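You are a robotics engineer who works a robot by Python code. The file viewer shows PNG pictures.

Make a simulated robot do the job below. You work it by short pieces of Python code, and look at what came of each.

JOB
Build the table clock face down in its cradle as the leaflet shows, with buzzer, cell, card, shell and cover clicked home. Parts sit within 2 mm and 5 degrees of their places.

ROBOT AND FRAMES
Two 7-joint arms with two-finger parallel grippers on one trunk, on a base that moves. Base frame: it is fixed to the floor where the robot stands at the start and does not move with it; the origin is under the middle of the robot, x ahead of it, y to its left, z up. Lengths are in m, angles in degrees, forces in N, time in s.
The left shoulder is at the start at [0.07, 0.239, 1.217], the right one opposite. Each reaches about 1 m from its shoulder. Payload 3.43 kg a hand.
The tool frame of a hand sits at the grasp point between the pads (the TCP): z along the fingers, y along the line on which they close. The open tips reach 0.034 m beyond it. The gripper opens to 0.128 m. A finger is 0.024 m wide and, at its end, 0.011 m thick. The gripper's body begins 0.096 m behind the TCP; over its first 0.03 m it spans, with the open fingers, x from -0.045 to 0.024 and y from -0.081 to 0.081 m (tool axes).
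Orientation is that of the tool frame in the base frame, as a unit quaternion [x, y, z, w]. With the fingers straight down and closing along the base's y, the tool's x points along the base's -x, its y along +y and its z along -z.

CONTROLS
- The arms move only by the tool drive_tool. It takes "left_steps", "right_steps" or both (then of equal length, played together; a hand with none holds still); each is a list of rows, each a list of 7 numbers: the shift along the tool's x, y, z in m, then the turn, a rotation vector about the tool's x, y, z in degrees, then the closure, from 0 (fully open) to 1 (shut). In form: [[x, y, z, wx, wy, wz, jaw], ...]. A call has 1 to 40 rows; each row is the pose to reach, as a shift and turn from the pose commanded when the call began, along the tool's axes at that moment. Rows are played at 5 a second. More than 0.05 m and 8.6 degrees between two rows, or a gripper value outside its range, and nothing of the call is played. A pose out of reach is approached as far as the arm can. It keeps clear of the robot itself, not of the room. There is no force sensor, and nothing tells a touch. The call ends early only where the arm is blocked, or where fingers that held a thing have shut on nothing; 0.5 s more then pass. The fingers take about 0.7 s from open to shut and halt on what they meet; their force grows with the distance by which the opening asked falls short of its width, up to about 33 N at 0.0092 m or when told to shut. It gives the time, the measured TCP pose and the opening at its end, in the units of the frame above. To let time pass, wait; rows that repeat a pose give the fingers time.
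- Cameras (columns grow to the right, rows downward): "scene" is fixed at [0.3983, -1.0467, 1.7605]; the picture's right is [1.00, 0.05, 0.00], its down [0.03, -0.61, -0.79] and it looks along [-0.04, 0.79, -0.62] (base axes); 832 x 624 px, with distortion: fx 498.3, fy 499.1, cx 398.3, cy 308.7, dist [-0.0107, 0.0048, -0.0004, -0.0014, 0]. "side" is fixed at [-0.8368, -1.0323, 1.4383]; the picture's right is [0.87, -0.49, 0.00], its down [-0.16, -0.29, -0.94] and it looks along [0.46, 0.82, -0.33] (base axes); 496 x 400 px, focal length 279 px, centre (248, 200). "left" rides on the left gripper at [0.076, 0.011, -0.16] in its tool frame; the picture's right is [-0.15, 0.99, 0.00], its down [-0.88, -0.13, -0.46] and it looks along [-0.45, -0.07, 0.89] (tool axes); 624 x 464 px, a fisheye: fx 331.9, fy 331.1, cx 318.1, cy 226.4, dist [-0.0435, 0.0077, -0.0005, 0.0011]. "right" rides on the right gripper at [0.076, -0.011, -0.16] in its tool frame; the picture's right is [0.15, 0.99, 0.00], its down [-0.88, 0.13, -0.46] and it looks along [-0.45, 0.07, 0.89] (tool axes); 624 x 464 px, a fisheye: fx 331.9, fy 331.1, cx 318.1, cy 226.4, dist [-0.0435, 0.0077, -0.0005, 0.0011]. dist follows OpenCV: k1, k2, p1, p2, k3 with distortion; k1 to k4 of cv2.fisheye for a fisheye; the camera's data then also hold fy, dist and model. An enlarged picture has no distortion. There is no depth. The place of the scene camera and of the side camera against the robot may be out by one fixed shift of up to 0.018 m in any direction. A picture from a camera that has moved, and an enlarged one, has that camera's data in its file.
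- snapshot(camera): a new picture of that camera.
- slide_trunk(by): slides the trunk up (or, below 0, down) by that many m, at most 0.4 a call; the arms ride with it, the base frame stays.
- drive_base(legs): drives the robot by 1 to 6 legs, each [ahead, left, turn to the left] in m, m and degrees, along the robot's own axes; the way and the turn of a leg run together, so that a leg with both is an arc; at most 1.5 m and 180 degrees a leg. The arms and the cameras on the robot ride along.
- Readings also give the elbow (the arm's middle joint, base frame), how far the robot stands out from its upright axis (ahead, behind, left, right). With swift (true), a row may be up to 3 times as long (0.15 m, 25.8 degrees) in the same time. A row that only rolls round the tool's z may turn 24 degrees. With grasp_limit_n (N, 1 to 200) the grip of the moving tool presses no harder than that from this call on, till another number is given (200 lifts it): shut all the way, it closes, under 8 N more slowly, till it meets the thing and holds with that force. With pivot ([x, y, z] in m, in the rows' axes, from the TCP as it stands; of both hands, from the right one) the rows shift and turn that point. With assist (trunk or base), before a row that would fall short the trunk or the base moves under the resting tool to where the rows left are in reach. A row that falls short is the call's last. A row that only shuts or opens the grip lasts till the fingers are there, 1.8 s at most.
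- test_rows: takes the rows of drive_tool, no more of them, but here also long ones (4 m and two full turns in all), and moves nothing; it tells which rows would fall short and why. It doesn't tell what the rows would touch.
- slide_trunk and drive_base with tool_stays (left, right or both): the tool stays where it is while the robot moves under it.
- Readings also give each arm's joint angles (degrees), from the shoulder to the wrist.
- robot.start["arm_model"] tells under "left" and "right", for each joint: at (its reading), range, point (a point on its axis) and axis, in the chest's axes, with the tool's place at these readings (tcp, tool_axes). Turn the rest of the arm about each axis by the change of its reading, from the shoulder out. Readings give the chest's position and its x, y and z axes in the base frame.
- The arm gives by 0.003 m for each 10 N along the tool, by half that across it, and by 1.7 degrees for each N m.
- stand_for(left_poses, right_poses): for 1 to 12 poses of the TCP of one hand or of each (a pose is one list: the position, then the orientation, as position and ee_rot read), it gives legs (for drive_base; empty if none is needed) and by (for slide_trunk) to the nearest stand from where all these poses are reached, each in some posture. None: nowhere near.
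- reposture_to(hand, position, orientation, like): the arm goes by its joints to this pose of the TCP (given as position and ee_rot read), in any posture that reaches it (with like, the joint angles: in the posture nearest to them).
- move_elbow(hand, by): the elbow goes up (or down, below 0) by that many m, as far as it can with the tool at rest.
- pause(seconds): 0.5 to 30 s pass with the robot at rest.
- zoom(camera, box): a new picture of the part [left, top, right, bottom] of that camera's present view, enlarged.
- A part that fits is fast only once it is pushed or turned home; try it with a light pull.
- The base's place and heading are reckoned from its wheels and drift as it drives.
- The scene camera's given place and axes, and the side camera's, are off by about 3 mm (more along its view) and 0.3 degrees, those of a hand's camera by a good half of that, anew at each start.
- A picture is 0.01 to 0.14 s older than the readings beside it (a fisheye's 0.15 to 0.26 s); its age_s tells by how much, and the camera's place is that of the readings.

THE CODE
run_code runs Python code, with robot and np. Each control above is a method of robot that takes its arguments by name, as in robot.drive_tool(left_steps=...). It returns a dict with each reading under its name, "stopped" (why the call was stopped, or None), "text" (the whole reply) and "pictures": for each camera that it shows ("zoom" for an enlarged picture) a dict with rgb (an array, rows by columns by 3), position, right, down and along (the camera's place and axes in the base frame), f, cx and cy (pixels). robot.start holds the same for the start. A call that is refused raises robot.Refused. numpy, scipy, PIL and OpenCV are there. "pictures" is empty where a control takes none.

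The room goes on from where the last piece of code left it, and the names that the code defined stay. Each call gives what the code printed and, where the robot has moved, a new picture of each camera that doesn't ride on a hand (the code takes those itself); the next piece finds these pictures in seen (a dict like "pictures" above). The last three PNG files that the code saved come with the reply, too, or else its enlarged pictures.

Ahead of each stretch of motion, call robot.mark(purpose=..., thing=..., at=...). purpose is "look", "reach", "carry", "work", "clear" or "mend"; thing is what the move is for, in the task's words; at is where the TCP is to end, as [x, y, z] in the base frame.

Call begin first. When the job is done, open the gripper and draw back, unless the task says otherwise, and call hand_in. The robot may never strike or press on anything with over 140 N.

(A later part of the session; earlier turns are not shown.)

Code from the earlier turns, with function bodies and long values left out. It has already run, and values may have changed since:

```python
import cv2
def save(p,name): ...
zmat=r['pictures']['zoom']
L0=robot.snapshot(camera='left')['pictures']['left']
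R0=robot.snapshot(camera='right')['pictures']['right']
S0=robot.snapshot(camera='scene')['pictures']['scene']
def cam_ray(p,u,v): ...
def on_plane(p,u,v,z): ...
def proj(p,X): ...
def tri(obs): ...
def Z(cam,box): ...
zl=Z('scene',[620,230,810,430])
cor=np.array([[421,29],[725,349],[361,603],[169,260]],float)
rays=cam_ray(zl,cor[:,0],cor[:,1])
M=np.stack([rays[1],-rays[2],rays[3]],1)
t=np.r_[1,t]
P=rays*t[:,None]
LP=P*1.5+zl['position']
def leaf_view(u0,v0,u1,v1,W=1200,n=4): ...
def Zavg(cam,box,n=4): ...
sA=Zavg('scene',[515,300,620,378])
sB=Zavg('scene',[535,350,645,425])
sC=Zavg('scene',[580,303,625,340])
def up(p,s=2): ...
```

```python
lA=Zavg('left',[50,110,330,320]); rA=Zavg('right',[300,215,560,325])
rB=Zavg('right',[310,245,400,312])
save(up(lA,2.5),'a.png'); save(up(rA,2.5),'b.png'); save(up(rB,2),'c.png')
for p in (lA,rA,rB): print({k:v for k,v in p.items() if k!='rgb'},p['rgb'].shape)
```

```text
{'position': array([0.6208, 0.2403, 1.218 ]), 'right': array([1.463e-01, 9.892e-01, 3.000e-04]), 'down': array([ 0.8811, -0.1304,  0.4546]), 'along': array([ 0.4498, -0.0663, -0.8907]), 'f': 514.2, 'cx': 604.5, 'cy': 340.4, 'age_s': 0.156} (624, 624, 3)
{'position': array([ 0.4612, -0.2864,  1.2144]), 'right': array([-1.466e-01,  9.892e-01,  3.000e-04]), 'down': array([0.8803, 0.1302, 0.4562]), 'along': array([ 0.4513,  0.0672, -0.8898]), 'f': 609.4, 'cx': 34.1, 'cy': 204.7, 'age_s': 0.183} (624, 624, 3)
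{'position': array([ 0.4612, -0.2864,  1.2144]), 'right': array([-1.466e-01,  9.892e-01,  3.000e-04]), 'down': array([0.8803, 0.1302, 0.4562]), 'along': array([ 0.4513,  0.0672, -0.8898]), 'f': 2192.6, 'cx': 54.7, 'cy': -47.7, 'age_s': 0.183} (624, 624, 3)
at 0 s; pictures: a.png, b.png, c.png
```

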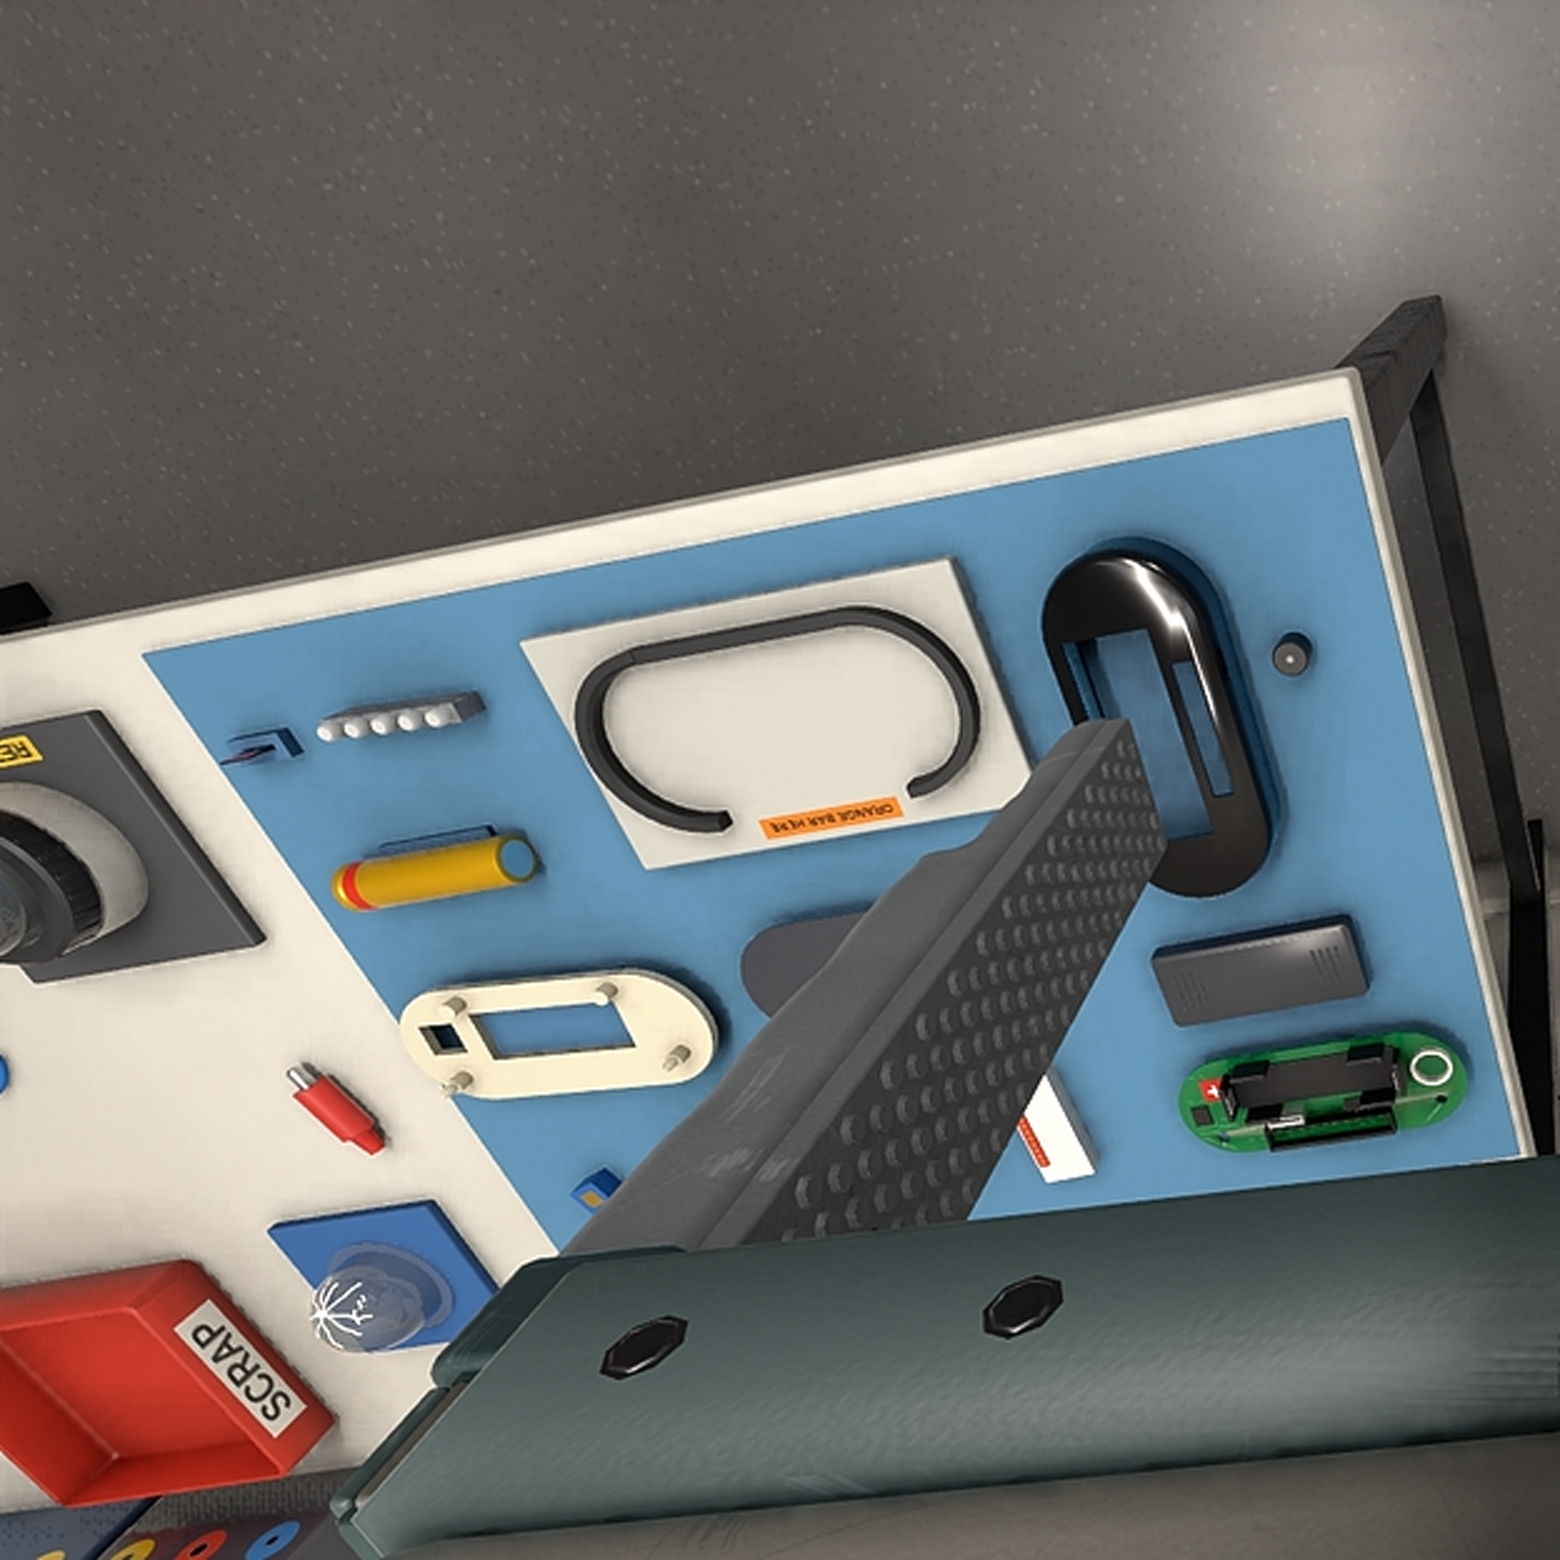

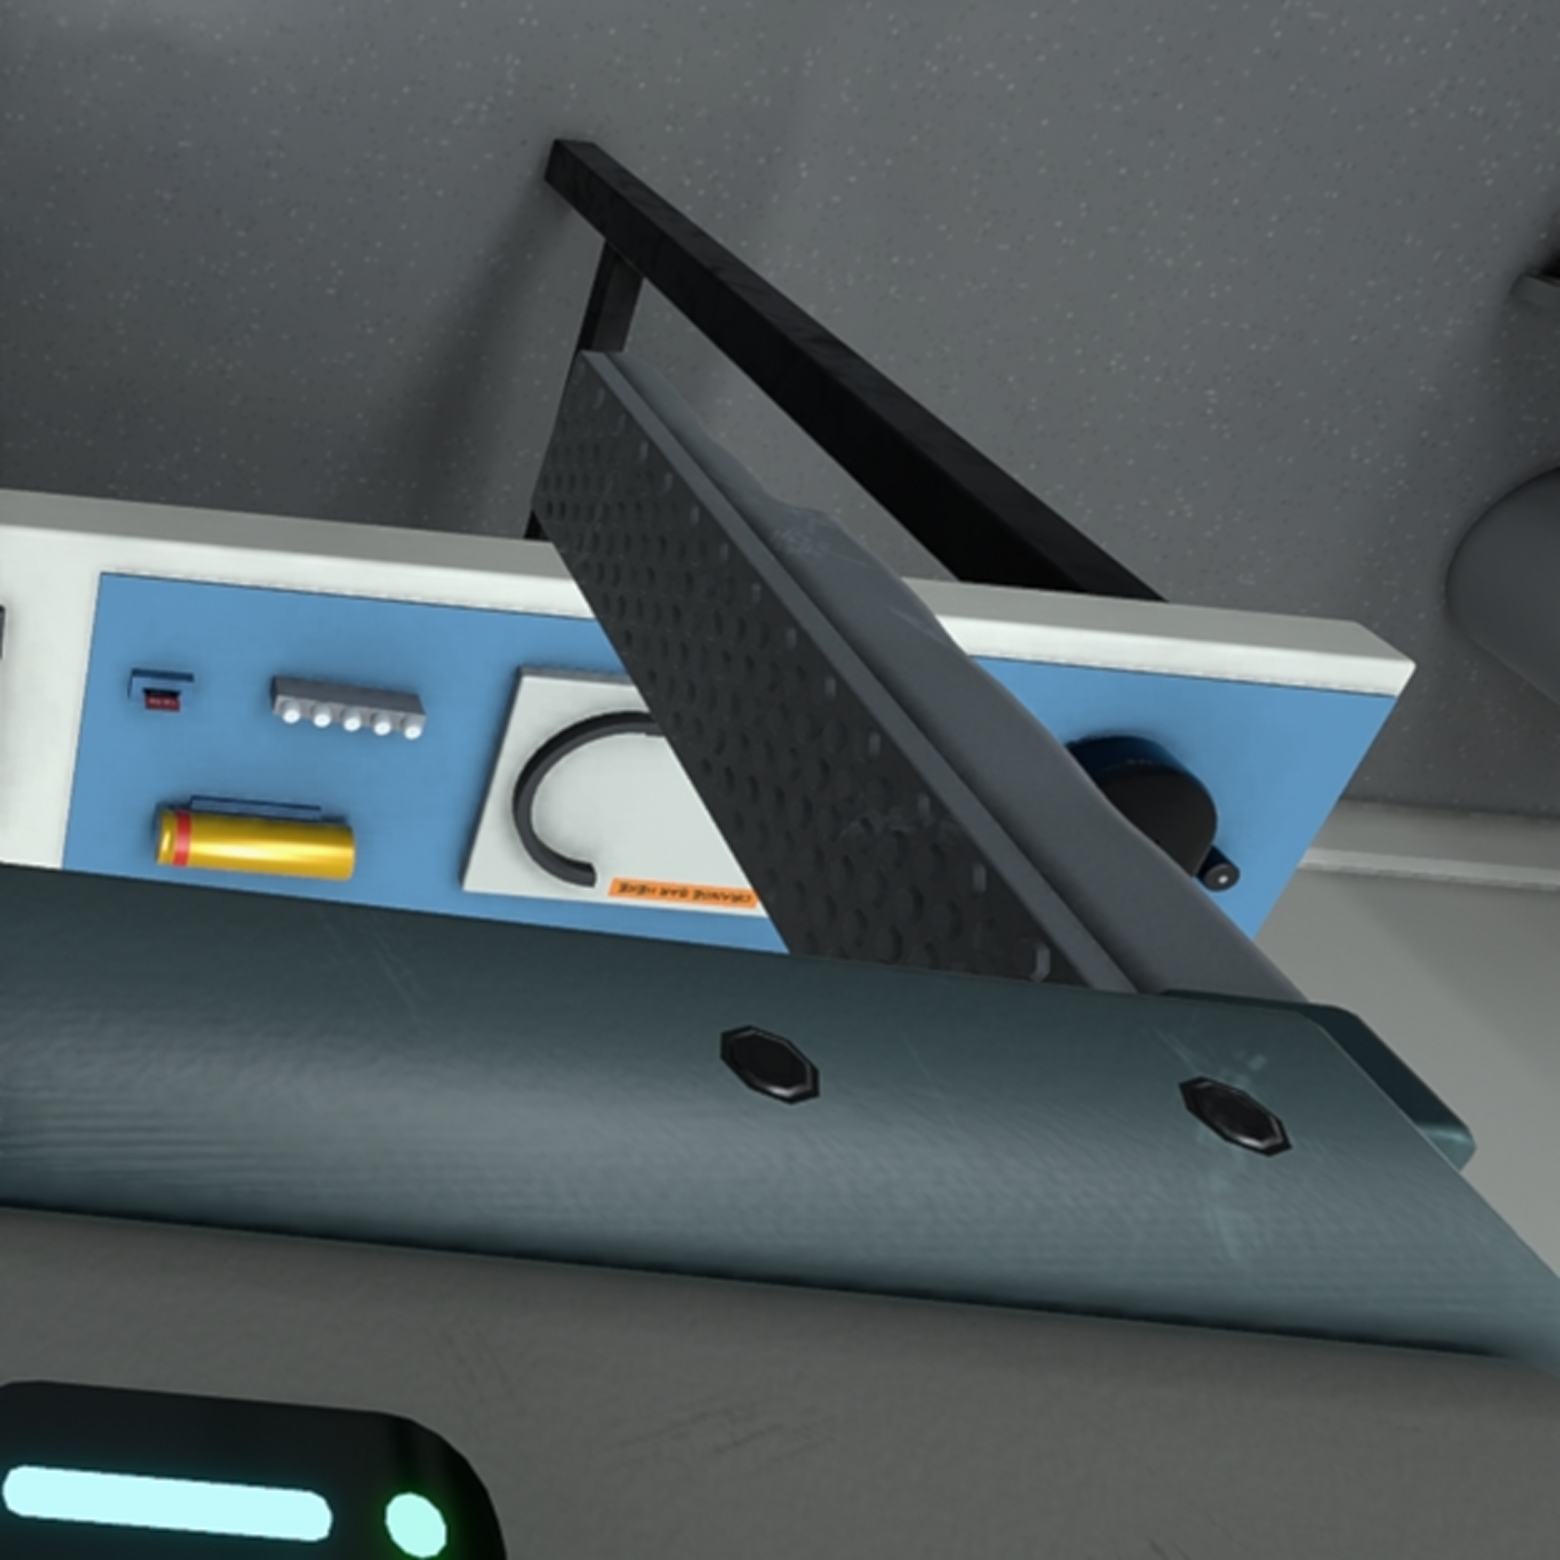

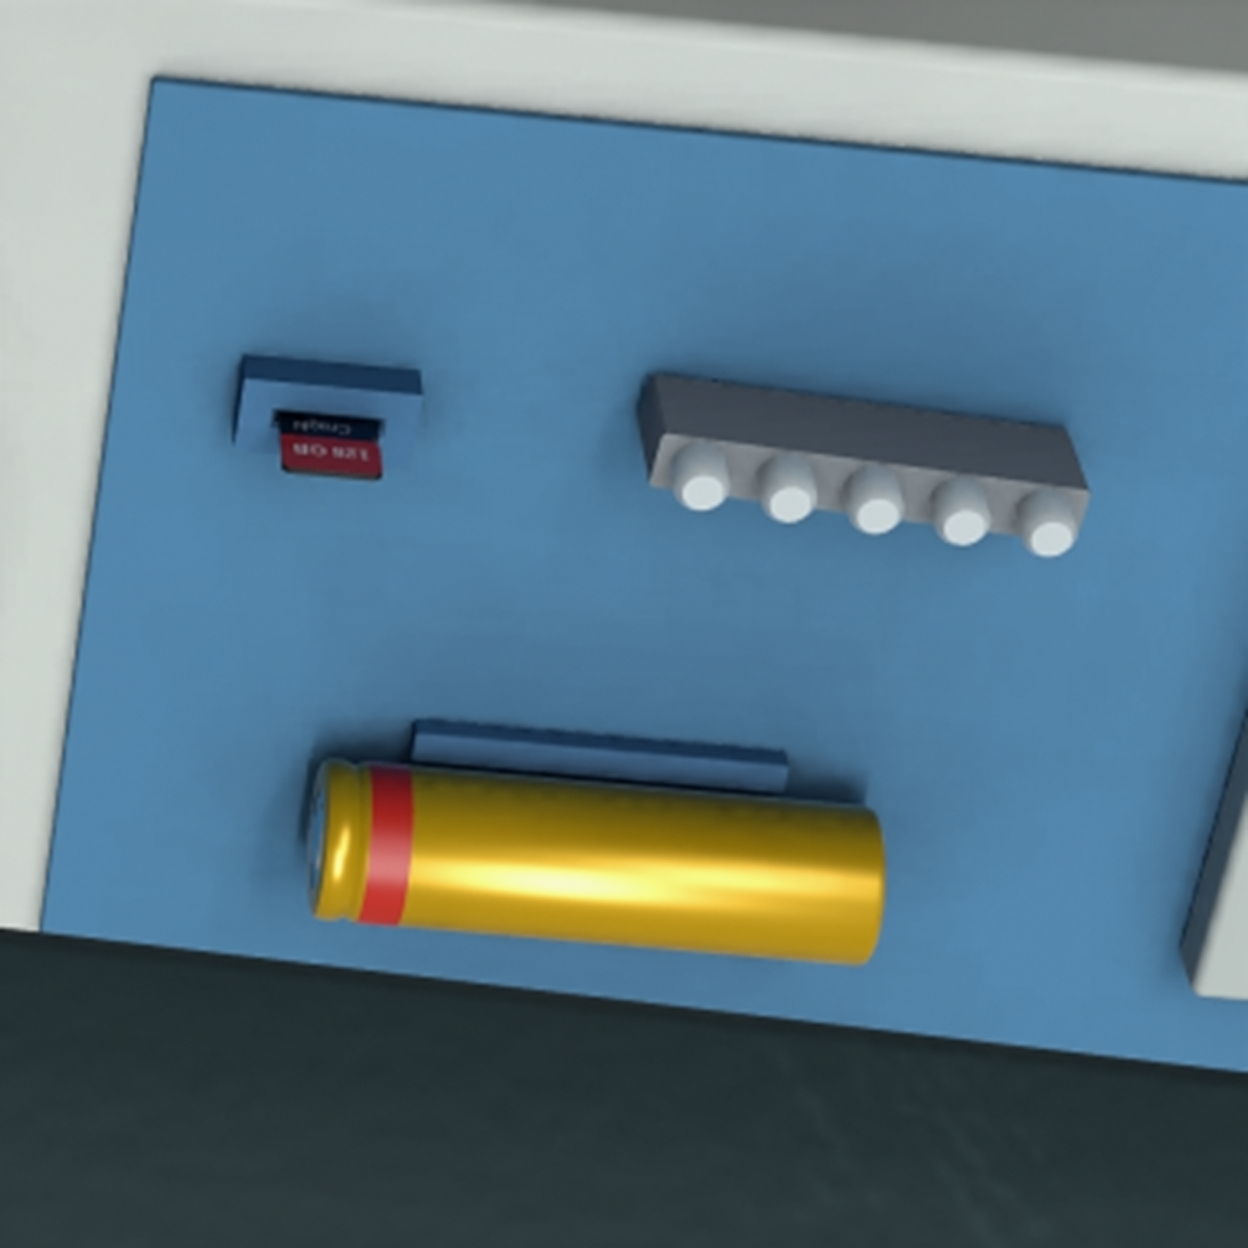

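```python
def dn(x,y,s): return ((x+0.5)/s-0.5,(y+0.5)/s-0.5)
OB={
'matNR':[(lA,*dn(144,654,2.5)),(rA,*dn(101,574,2.5)),(sB,*dn(58,1061,2))],
'matNL':[(lA,*dn(1347,418,2.5)),(rA,*dn(1396,696,2.5))],
'buz':[(lA,*dn(1290,659,2.5)),(rA,*dn(1222,879,2.5)),(sA,*dn(331,220,2))],
'crNR':[(lA,*dn(521,641,2.5)),(rA,*dn(522,675,2.5)),(sA,*dn(323,1178,2))],
'crFR':[(lA,*dn(646,869,2.5)),(rA,*dn(465,890,2.5)),(sA,*dn(850,1178,2))],
'labRN':[(lA,*dn(760,821,2.5)),(rA,*dn(612,878,2.5)),(sA,*dn(710,968,2))],
'labRF':[(lA,*dn(768,839,2.5)),(rA,*dn(608,895,2.5)),(sA,*dn(756,968,2))],
'labLF':[(lA,*dn(904,816,2.5)),(rA,*dn(755,908,2.5)),(sA,*dn(684,766,2))],
'k1':[(lA,*dn(325,733,2.5)),(rA,*dn(291,716,2.5)),(sB,*dn(201,696,2))],
'k5':[(lA,*dn(433,717,2.5)),(rA,*dn(413,732,2.5)),(sB,*dn(161,526,2))],
}
np.set_printoptions(precision=4,suppress=True,linewidth=160)
for k,o in OB.items():
    X,e=tri(o[:2]); s=''
    if len(o)>2:
        d=cam_ray(*o[2])[0]; v=X-o[2][0]['position']; s=v-d*(v@d)
    print(k,X,np.round(e,4),s)
```

```text
matNR [ 0.6928 -0.2462  0.7941] [0.0023 0.0023] [-0.0052 -0.0117 -0.0116]
matNL [0.6756 0.1799 0.7976] [0.001 0.001] 
buz [0.7467 0.1472 0.8099] [0.0015 0.0015] [-0.0046 -0.0072 -0.0109]
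crNR [ 0.7054 -0.108   0.8029] [0.0019 0.0019] [-0.0048 -0.0098 -0.0114]
crFR [ 0.7925 -0.1041  0.8048] [0.0021 0.0021] [-0.0053 -0.009  -0.0113]
labRN [ 0.7802 -0.0553  0.8045] [0.002 0.002] [-0.0042 -0.0096 -0.0119]
labRF [ 0.7871 -0.0548  0.8052] [0.002 0.002] [-0.005  -0.009  -0.0116]
labLF [ 0.7852 -0.0028  0.8057] [0.0018 0.0018] [-0.0047 -0.0083 -0.0112]
k1 [ 0.7241 -0.1808  0.8137] [0.0023 0.0023] [-0.005  -0.0099 -0.011 ]
k5 [ 0.724  -0.1413  0.8141] [0.0024 0.0024] [-0.0052 -0.0092 -0.0108]
at 0 s; pictures: none, as the robot has not moved
```

```python
import pickle,time
from scipy.spatial.transform import Rotation as Rot
from scipy.optimize import least_squares
from scipy import ndimage as ndi
def snap(cam):
    r=robot.snapshot(camera=cam); p=r['pictures'][cam]; p['cam']=cam; return p
def look(cam,X,size,n=2,base=None):
    b=base if base is not None else (S0 if cam=='scene' else snap(cam))
    X=np.array(X,float)
    if cam=='scene': X=X+np.array([0.005,0.009,0.011])
    c=proj(b,X); d=np.linalg.norm(X-b['position']); h=size/2/d*b['f']
    H,W=b['rgb'].shape[:2]
    hv=h*0.75 if cam=='scene' else h
    box=[max(0,c[0]-h),max(0,c[1]-hv),min(W,c[0]+h),min(H,c[1]+hv)]
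    z=Zavg(cam,box,n); z['cam']=cam; return z
for p,c in ((lA,'left'),(rA,'right'),(rB,'right'),(sA,'scene'),(sB,'scene'),(sC,'scene'),(S0,'scene'),(L0,'left'),(R0,'right'),(zmat,'scene')): p['cam']=c
print(on_plane(lA,*dn(1325,1092,2.5),0.81))
lBoard=look('left',on_plane(lA,*dn(1325,1092,2.5),0.81),0.125,4)
lCr=look('left',[0.747,-0.03,0.805],0.15,4)
lFr=look('left',on_plane(lA,*dn(558,1035,2.5),0.81),0.11,4)
save(up(lBoard),'a.png'); save(up(lCr),'b.png'); save(up(lFr),'c.png')
```

```text
[0.9212 0.1215 0.81  ]
at 0 s; pictures: a.png, b.png, c.png
```

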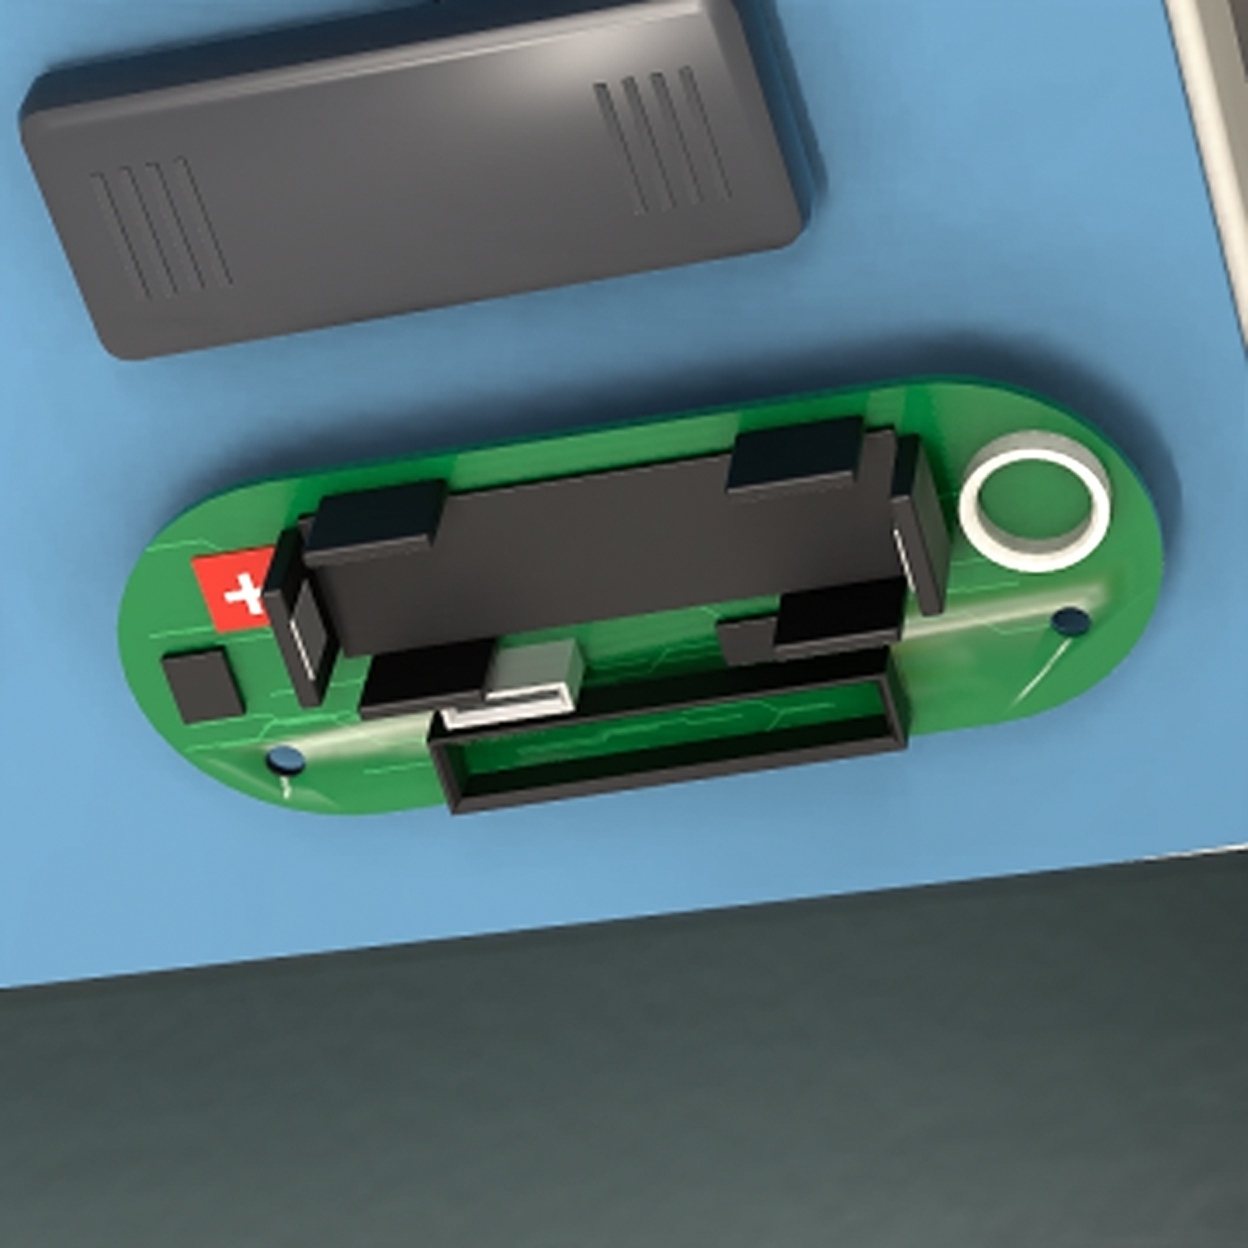

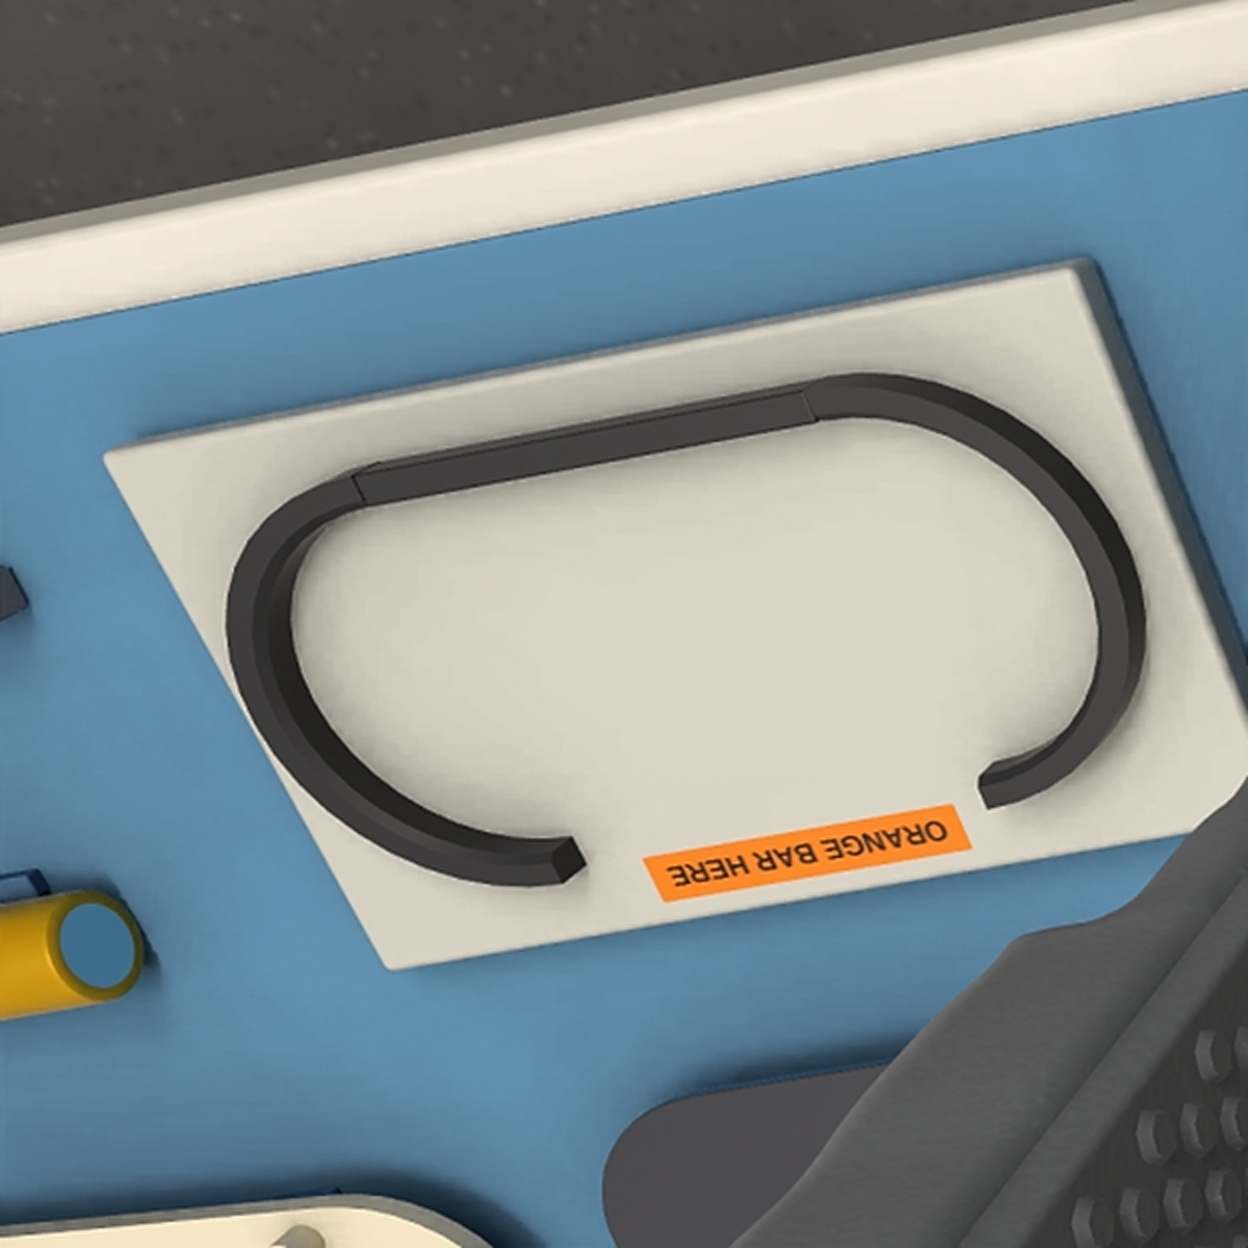

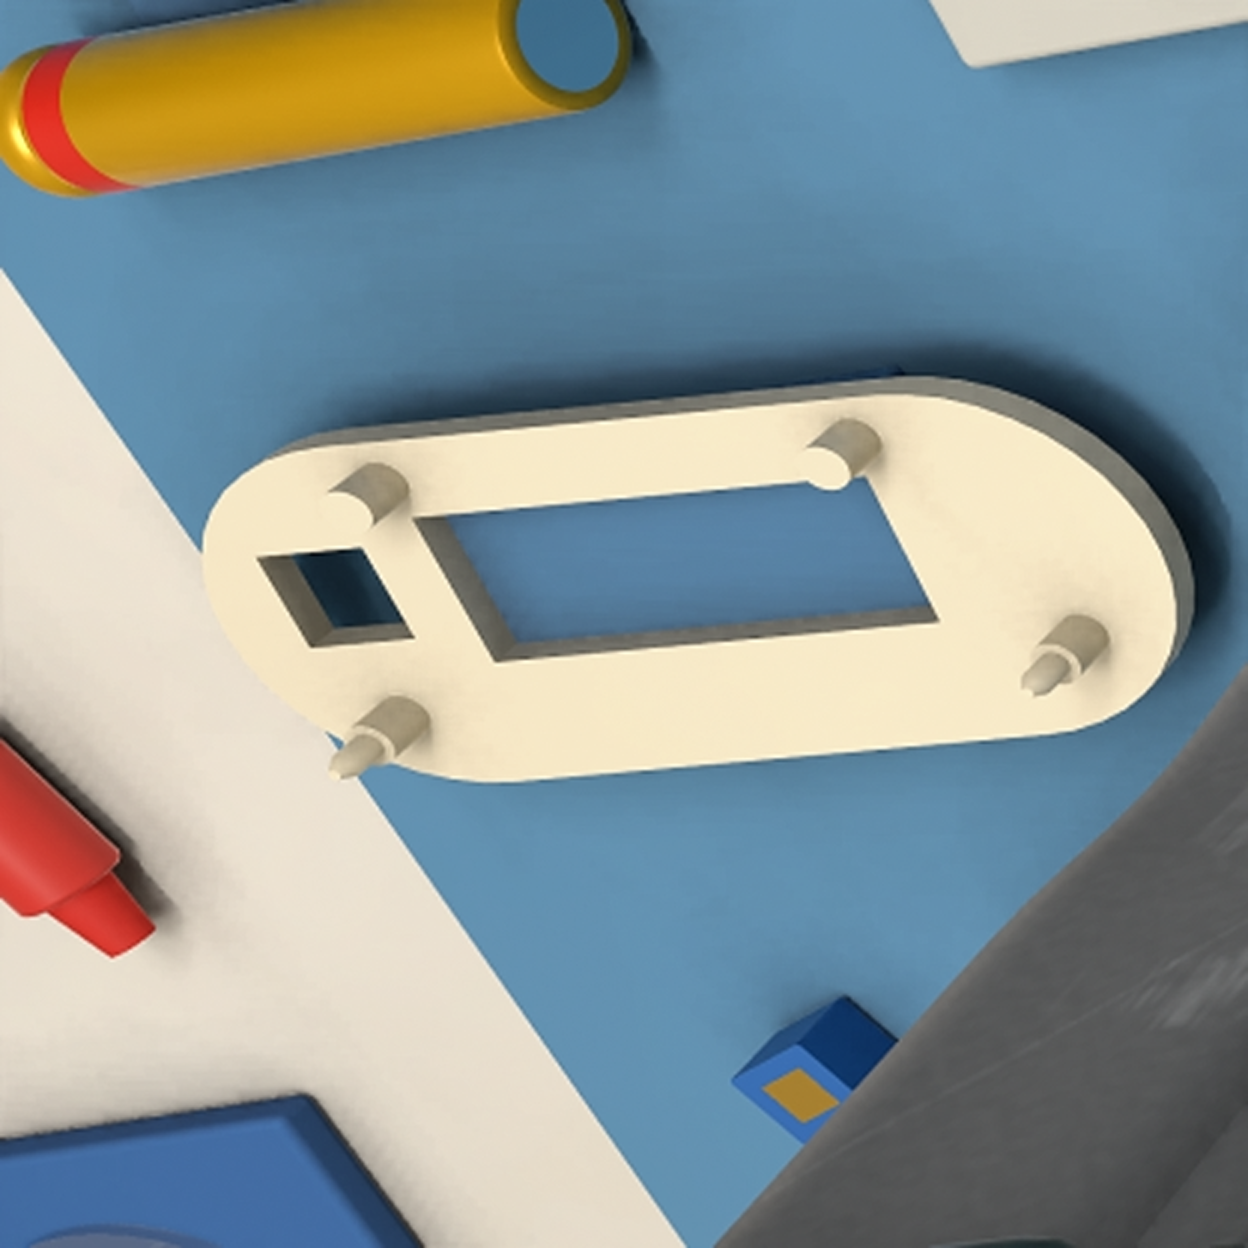

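```python
CAL={'left':np.zeros(6),'right':np.zeros(6),'scene':np.zeros(6)}
def cor(p,cal=None):
    if p.get('fixed'): return p
    d=(cal or CAL)[p['cam']]
    R=np.stack([p['right'],p['down'],p['along']],1); U,_,Vt=np.linalg.svd(R); R=U@Vt
    q=dict(p); q['position']=p['position']+R@d[:3]; R2=R@Rot.from_rotvec(d[3:]).as_matrix()
    q['right'],q['down'],q['along']=R2.T; q['fixed']=True; return q
def o2(p,x,y): return (p,*dn(x,y,2))
OB.update({
'hR':[o2(lBoard,286,761),(sC,484,450)],'hL':[o2(lBoard,1071,621),(sC,327,162)],
'kfNR':[o2(lBoard,427,738),(sC,436,370)],'kfFR':[o2(lBoard,452,814),(sC,495,368)],'kfFL':[o2(lBoard,909,747),(sC,413,203)],'kfNL':[o2(lBoard,890,669),(sC,359,204)],
'skFR':[o2(lBoard,448,727),(sC,421,345)],'skFL':[o2(lBoard,576,710),(sC,400,301)],'skNL':[o2(lBoard,566,680),(sC,379,301)],
'plus':[o2(lBoard,247,594),(sC,357,437)],'ring':[o2(lBoard,1035,510),(sC,241,148)],
'ewNR':[o2(lBoard,264,594),(sC,319,373)],'ewFR':[o2(lBoard,302,708),(sC,406,373)],
'wNR':[o2(lFr,413,517),o2(sB,921,805)],'wFR':[o2(lFr,496,662),o2(sB,1055,812)],'wFL':[o2(lFr,939,621),o2(sB,975,557)],'wNL':[o2(lFr,866,476),o2(sB,846,549)],
'sNR':[o2(lFr,256,557),o2(sB,972,908)],'sFR':[o2(lFr,311,647),o2(sB,1058,912)],'sFL':[o2(lFr,415,637),o2(sB,1038,849)],'sNL':[o2(lFr,361,547),o2(sB,955,845)],
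'pinR':[o2(lFr,338,771),o2(sB,1136,838)],'pinL':[o2(lFr,1030,688),o2(sB,991,437)],
'labLN':[o2(lCr,953,804),o2(sA,641,766)],
'matFL':[(lA,*dn(1522,1156,2.5)),o2(sA,1465,160)],
})
OB['labRN'][0]=o2(lCr,643,858);OB['labRF'][0]=o2(lCr,665,902);OB['labLF'][0]=o2(lCr,972,847)
def bundle(OB):
    ks=list(OB); X0=np.array([tri(OB[k])[0] for k in ks])
    def f(x):
        cal={'left':x[0:6],'right':x[6:12],'scene':x[12:18]}; X=x[18:].reshape(-1,3); r=[]
        cache={}
        for k,P in zip(ks,X):
            for p,u,v in OB[k]:
                if id(p) not in cache: cache[id(p)]=cor(p,cal)
                q=cache[id(p)]; r+=list((proj(q,P)-[u,v])*((P-q['position'])@q['along'])/q['f']/0.0003)
        r+=list(x[0:3]/0.0017)+list(x[3:6]/0.003)+list(x[6:9]/0.0017)+list(x[9:12]/0.003)+list(x[12:15]/0.012)+list(x[15:18]/0.005)
        D=dict(zip(ks,X)); 
        for a,b in (('matNR','matNL'),('matNL','matFL'),('crNR','labLF'),('hR','hL')): r.append((D[a][2]-D[b][2])/0.0002)
        return np.array(r)
    s=least_squares(f,np.r_[np.zeros(18),X0.ravel()],loss='soft_l1',x_scale=0.001)
    return {'left':s.x[0:6],'right':s.x[6:12],'scene':s.x[12:18]},dict(zip(ks,s.x[18:].reshape(-1,3))),s
CAL,PT,s=bundle(OB)
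print(CAL,s.cost)
for k in PT: print(k,PT[k],np.round(tri([(cor(p),u,v) for p,u,v in OB[k]])[1],4))
# board frame
ey=PT['hL']-PT['hR']; ey[2]=0; print('hole dist',np.linalg.norm(ey),np.linalg.norm(PT['pinL']-PT['pinR'])); ey/=np.linalg.norm(ey); ex=np.cross(ey,[0,0,1]); o=(PT['hL']+PT['hR'])/2
for k in ['hR','hL','kfNR','kfFR','kfFL','kfNL','skFR','skFL','skNL','plus','ring','ewNR','ewFR']:
    v=PT[k]-o; print(k,np.round([v@ex*1e3,v@ey*1e3,v[2]*1e3],1))
```

```text
{'left': array([-0.0004,  0.0012, -0.0013,  0.0007, -0.0028, -0.0037]), 'right': array([ 0.0006, -0.0008,  0.0013,  0.0015, -0.0004, -0.    ]), 'scene': array([-0.0035,  0.0116, -0.0034, -0.0007, -0.002 ,  0.0036])} 17.243097968659207
matNR [ 0.6916 -0.2467  0.7975] [0.0001 0.0003 0.0002]
matNL [0.6748 0.1779 0.7974] [0. 0.]
buz [0.7461 0.1454 0.8097] [0.0001 0.0002 0.0001]
crNR [ 0.7041 -0.1096  0.8056] [0.0001 0.0002 0.0002]
crFR [ 0.7916 -0.1057  0.806 ] [0.0002 0.0003 0.0003]
labRN [ 0.7786 -0.0567  0.8064] [0.0002 0.0004 0.0003]
labRF [ 0.7863 -0.0562  0.8065] [0.0001 0.0002 0.0001]
labLF [ 0.7845 -0.0043  0.8059] [0.0001 0.0001 0.0001]
k1 [ 0.723  -0.1821  0.8158] [0.0001 0.0002 0.0002]
k5 [ 0.7231 -0.1429  0.8158] [0.0004 0.0004 0.0003]
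hR [0.9402 0.0744 0.8087] [0. 0.]
hL [0.9335 0.1644 0.8087] [0.0001 0.0001]
kfNR [0.935  0.0926 0.8138] [0.0003 0.0003]
kfFR [0.946  0.0929 0.8142] [0.0001 0.0001]
kfFL [0.9442 0.1448 0.8138] [0. 0.]
kfNL [0.9337 0.1447 0.8133] [0. 0.]
skFR [0.932  0.0962 0.8168] [0.0001 0.0001]
skFL [0.932  0.1104 0.8163] [0. 0.]
skNL [0.9279 0.1102 0.8163] [0. 0.]
plus [0.9163 0.0761 0.8098] [0. 0.]
ring [0.9156 0.1638 0.8119] [0.0002 0.0002]
ewNR [0.9084 0.0823 0.8206] [0.0003 0.0003]
ewFR [0.9245 0.0826 0.8207] [0.0002 0.0002]
wNR [ 0.8388 -0.1967  0.8115] [0. 0.]
wFR [ 0.8605 -0.1973  0.8117] [0. 0.]
wFL [ 0.8625 -0.1396  0.8116] [0. 0.]
wNL [ 0.8409 -0.1388  0.8116] [0. 0.]
sNR [ 0.8414 -0.2188  0.8116] [0.0001 0.0001]
sFR [ 0.8551 -0.2191  0.8117] [0. 0.]
sFL [ 0.8555 -0.2055  0.8116] [0. 0.]
sNL [ 0.8421 -0.2053  0.8116] [0.0001 0.0001]
pinR [ 0.8665 -0.2127  0.8231] [0. 0.]
pinL [ 0.8668 -0.1224  0.8233] [0.0001 0.0001]
labLN [ 0.7767 -0.0048  0.8062] [0. 0.]
matFL [0.9763 0.1907 0.7974] [0.0001 0.0001]
hole dist 0.09025221974146674 0.09034092655678563
hR [  0.  -45.1   0. ]
hL [-0.  45.1 -0. ]
kfNR [ -3.9 -26.6   5.1]
kfFR [  7.1 -27.    5.5]
kfFL [ 9.2 24.8  5.1]
kfNL [-1.3 25.4  4.6]
skFR [ -6.6 -22.8   8.1]
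skFL [-5.6 -8.6  7.6]
skNL [-9.7 -8.5  7.6]
plus [-23.7 -41.6   1.1]
ring [-17.9  45.8   3.2]
ewNR [-31.2 -34.9  11.9]
ewFR [-15.1 -35.8  12. ]
at 0 s; pictures: none, as the robot has not moved
```

```python
fR=look('scene',[0.5363,-0.2746,1.06],0.14,3); fL=look('scene',[0.6974,0.2297,1.065],0.2,3)
SD0=snap('side'); CAL['side']=np.zeros(6)
fS=look('side',[0.5363,-0.2746,1.06],0.2,3,base=SD0)
def gam(im,g=0.6): return (255*(im/255.)**g).astype(np.uint8)
save(gam(up(fR,1.5)),'a.png'); save(gam(up(fL,1.5)),'b.png'); save(gam(up(fS,2)),'c.png')
```

```text
at 0 s; pictures: a.png, b.png, c.png
```

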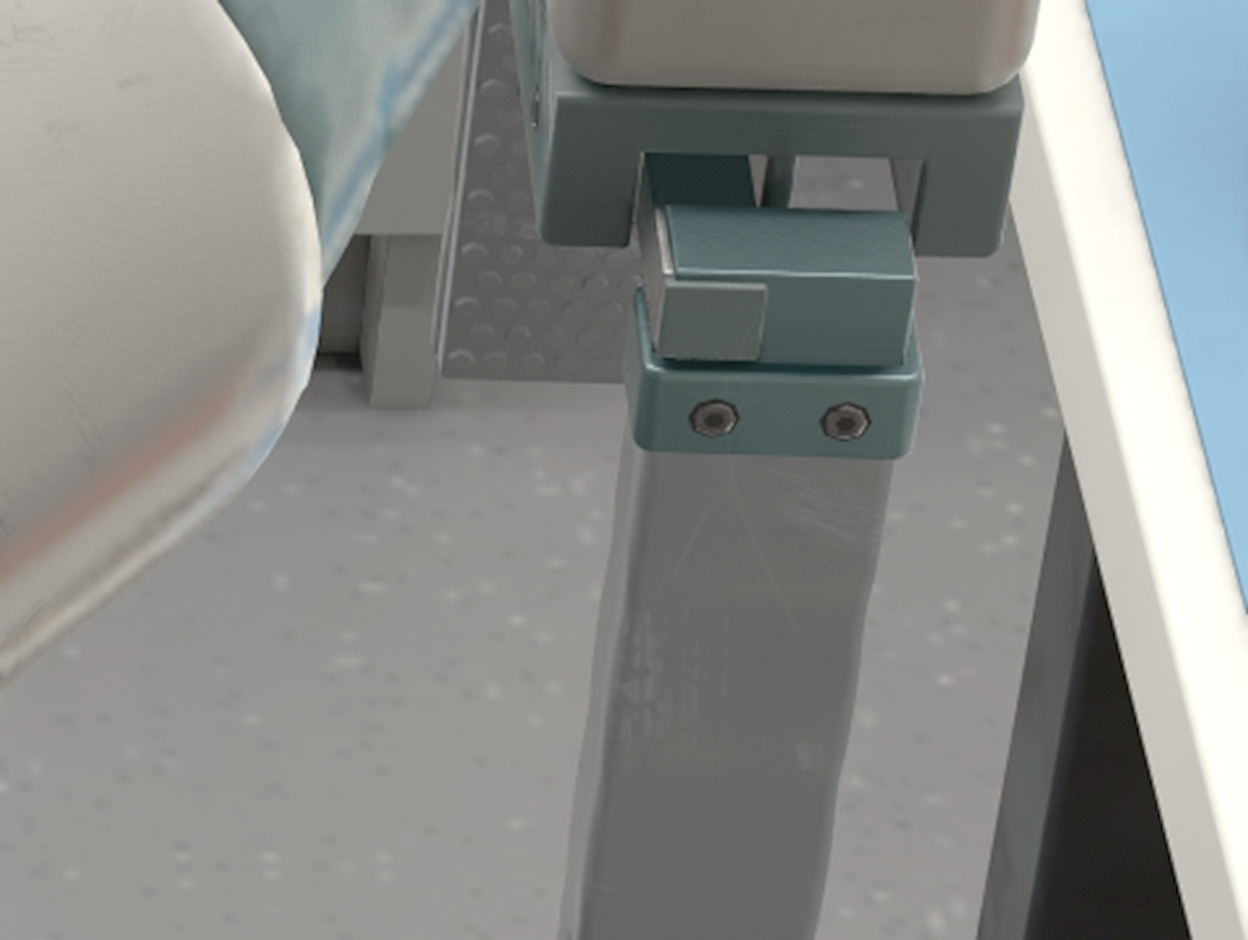

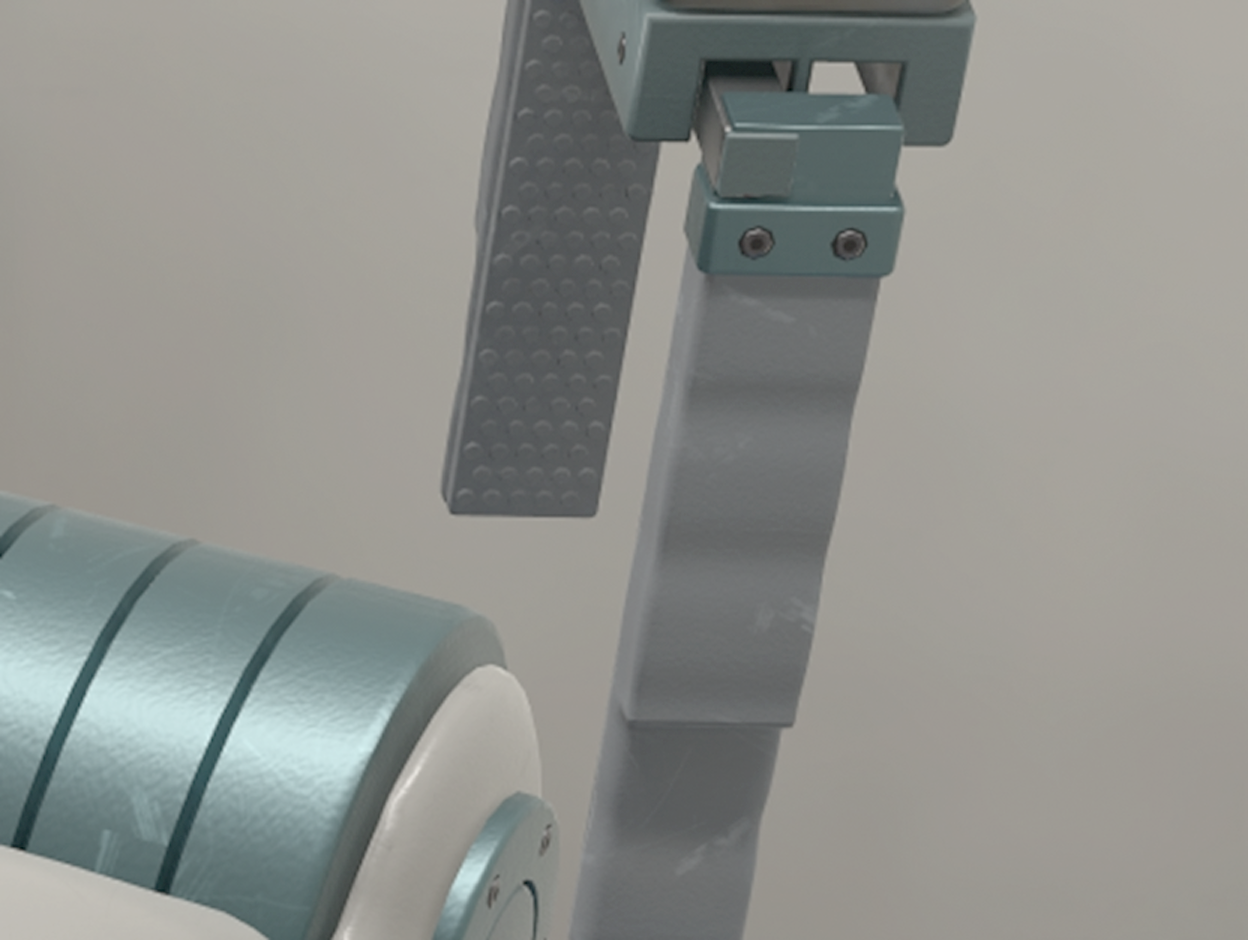

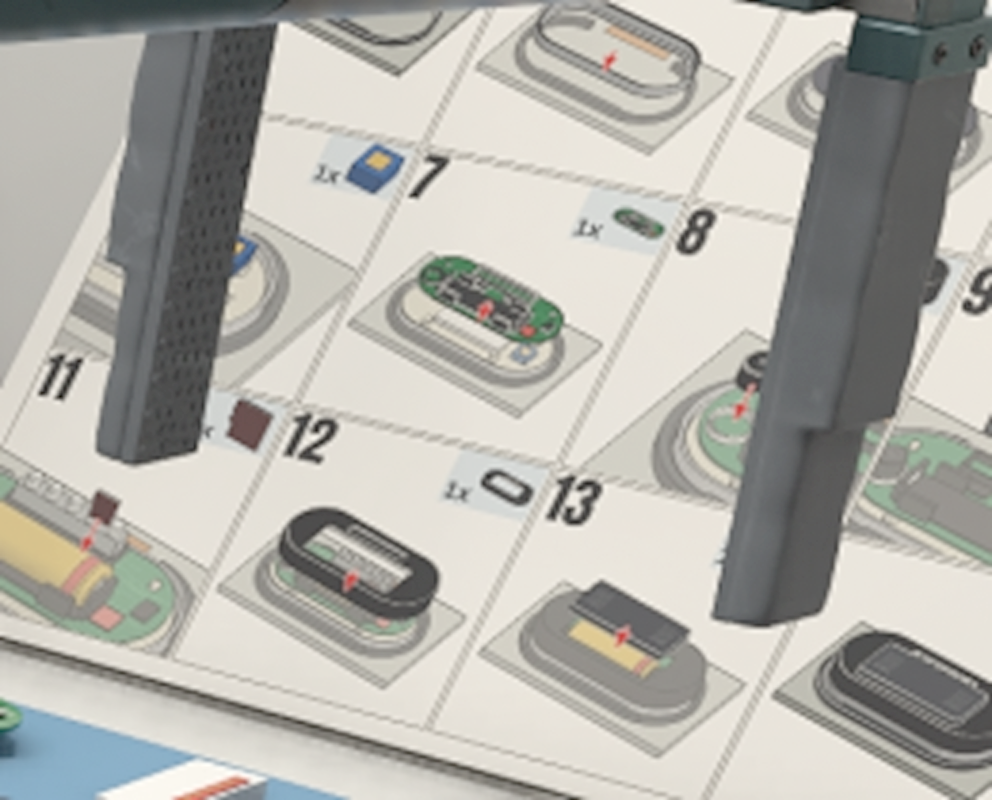

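```python
f1=Zavg('left',[180,180,240,250],3); f2=Zavg('left',[410,155,480,230],3); f1['cam']=f2['cam']='left'
save(gam(np.hstack([up(f1,1.5),up(f2,1.5)]),0.8),'a.png')
save(leaf_view(0.24,0.78,0.37,0.9,1100,10),'b.png')
save(leaf_view(0.04,0.8,0.2,0.96,1100,10),'c.png')
```

```text
at 0 s; pictures: a.png, b.png, c.png
```

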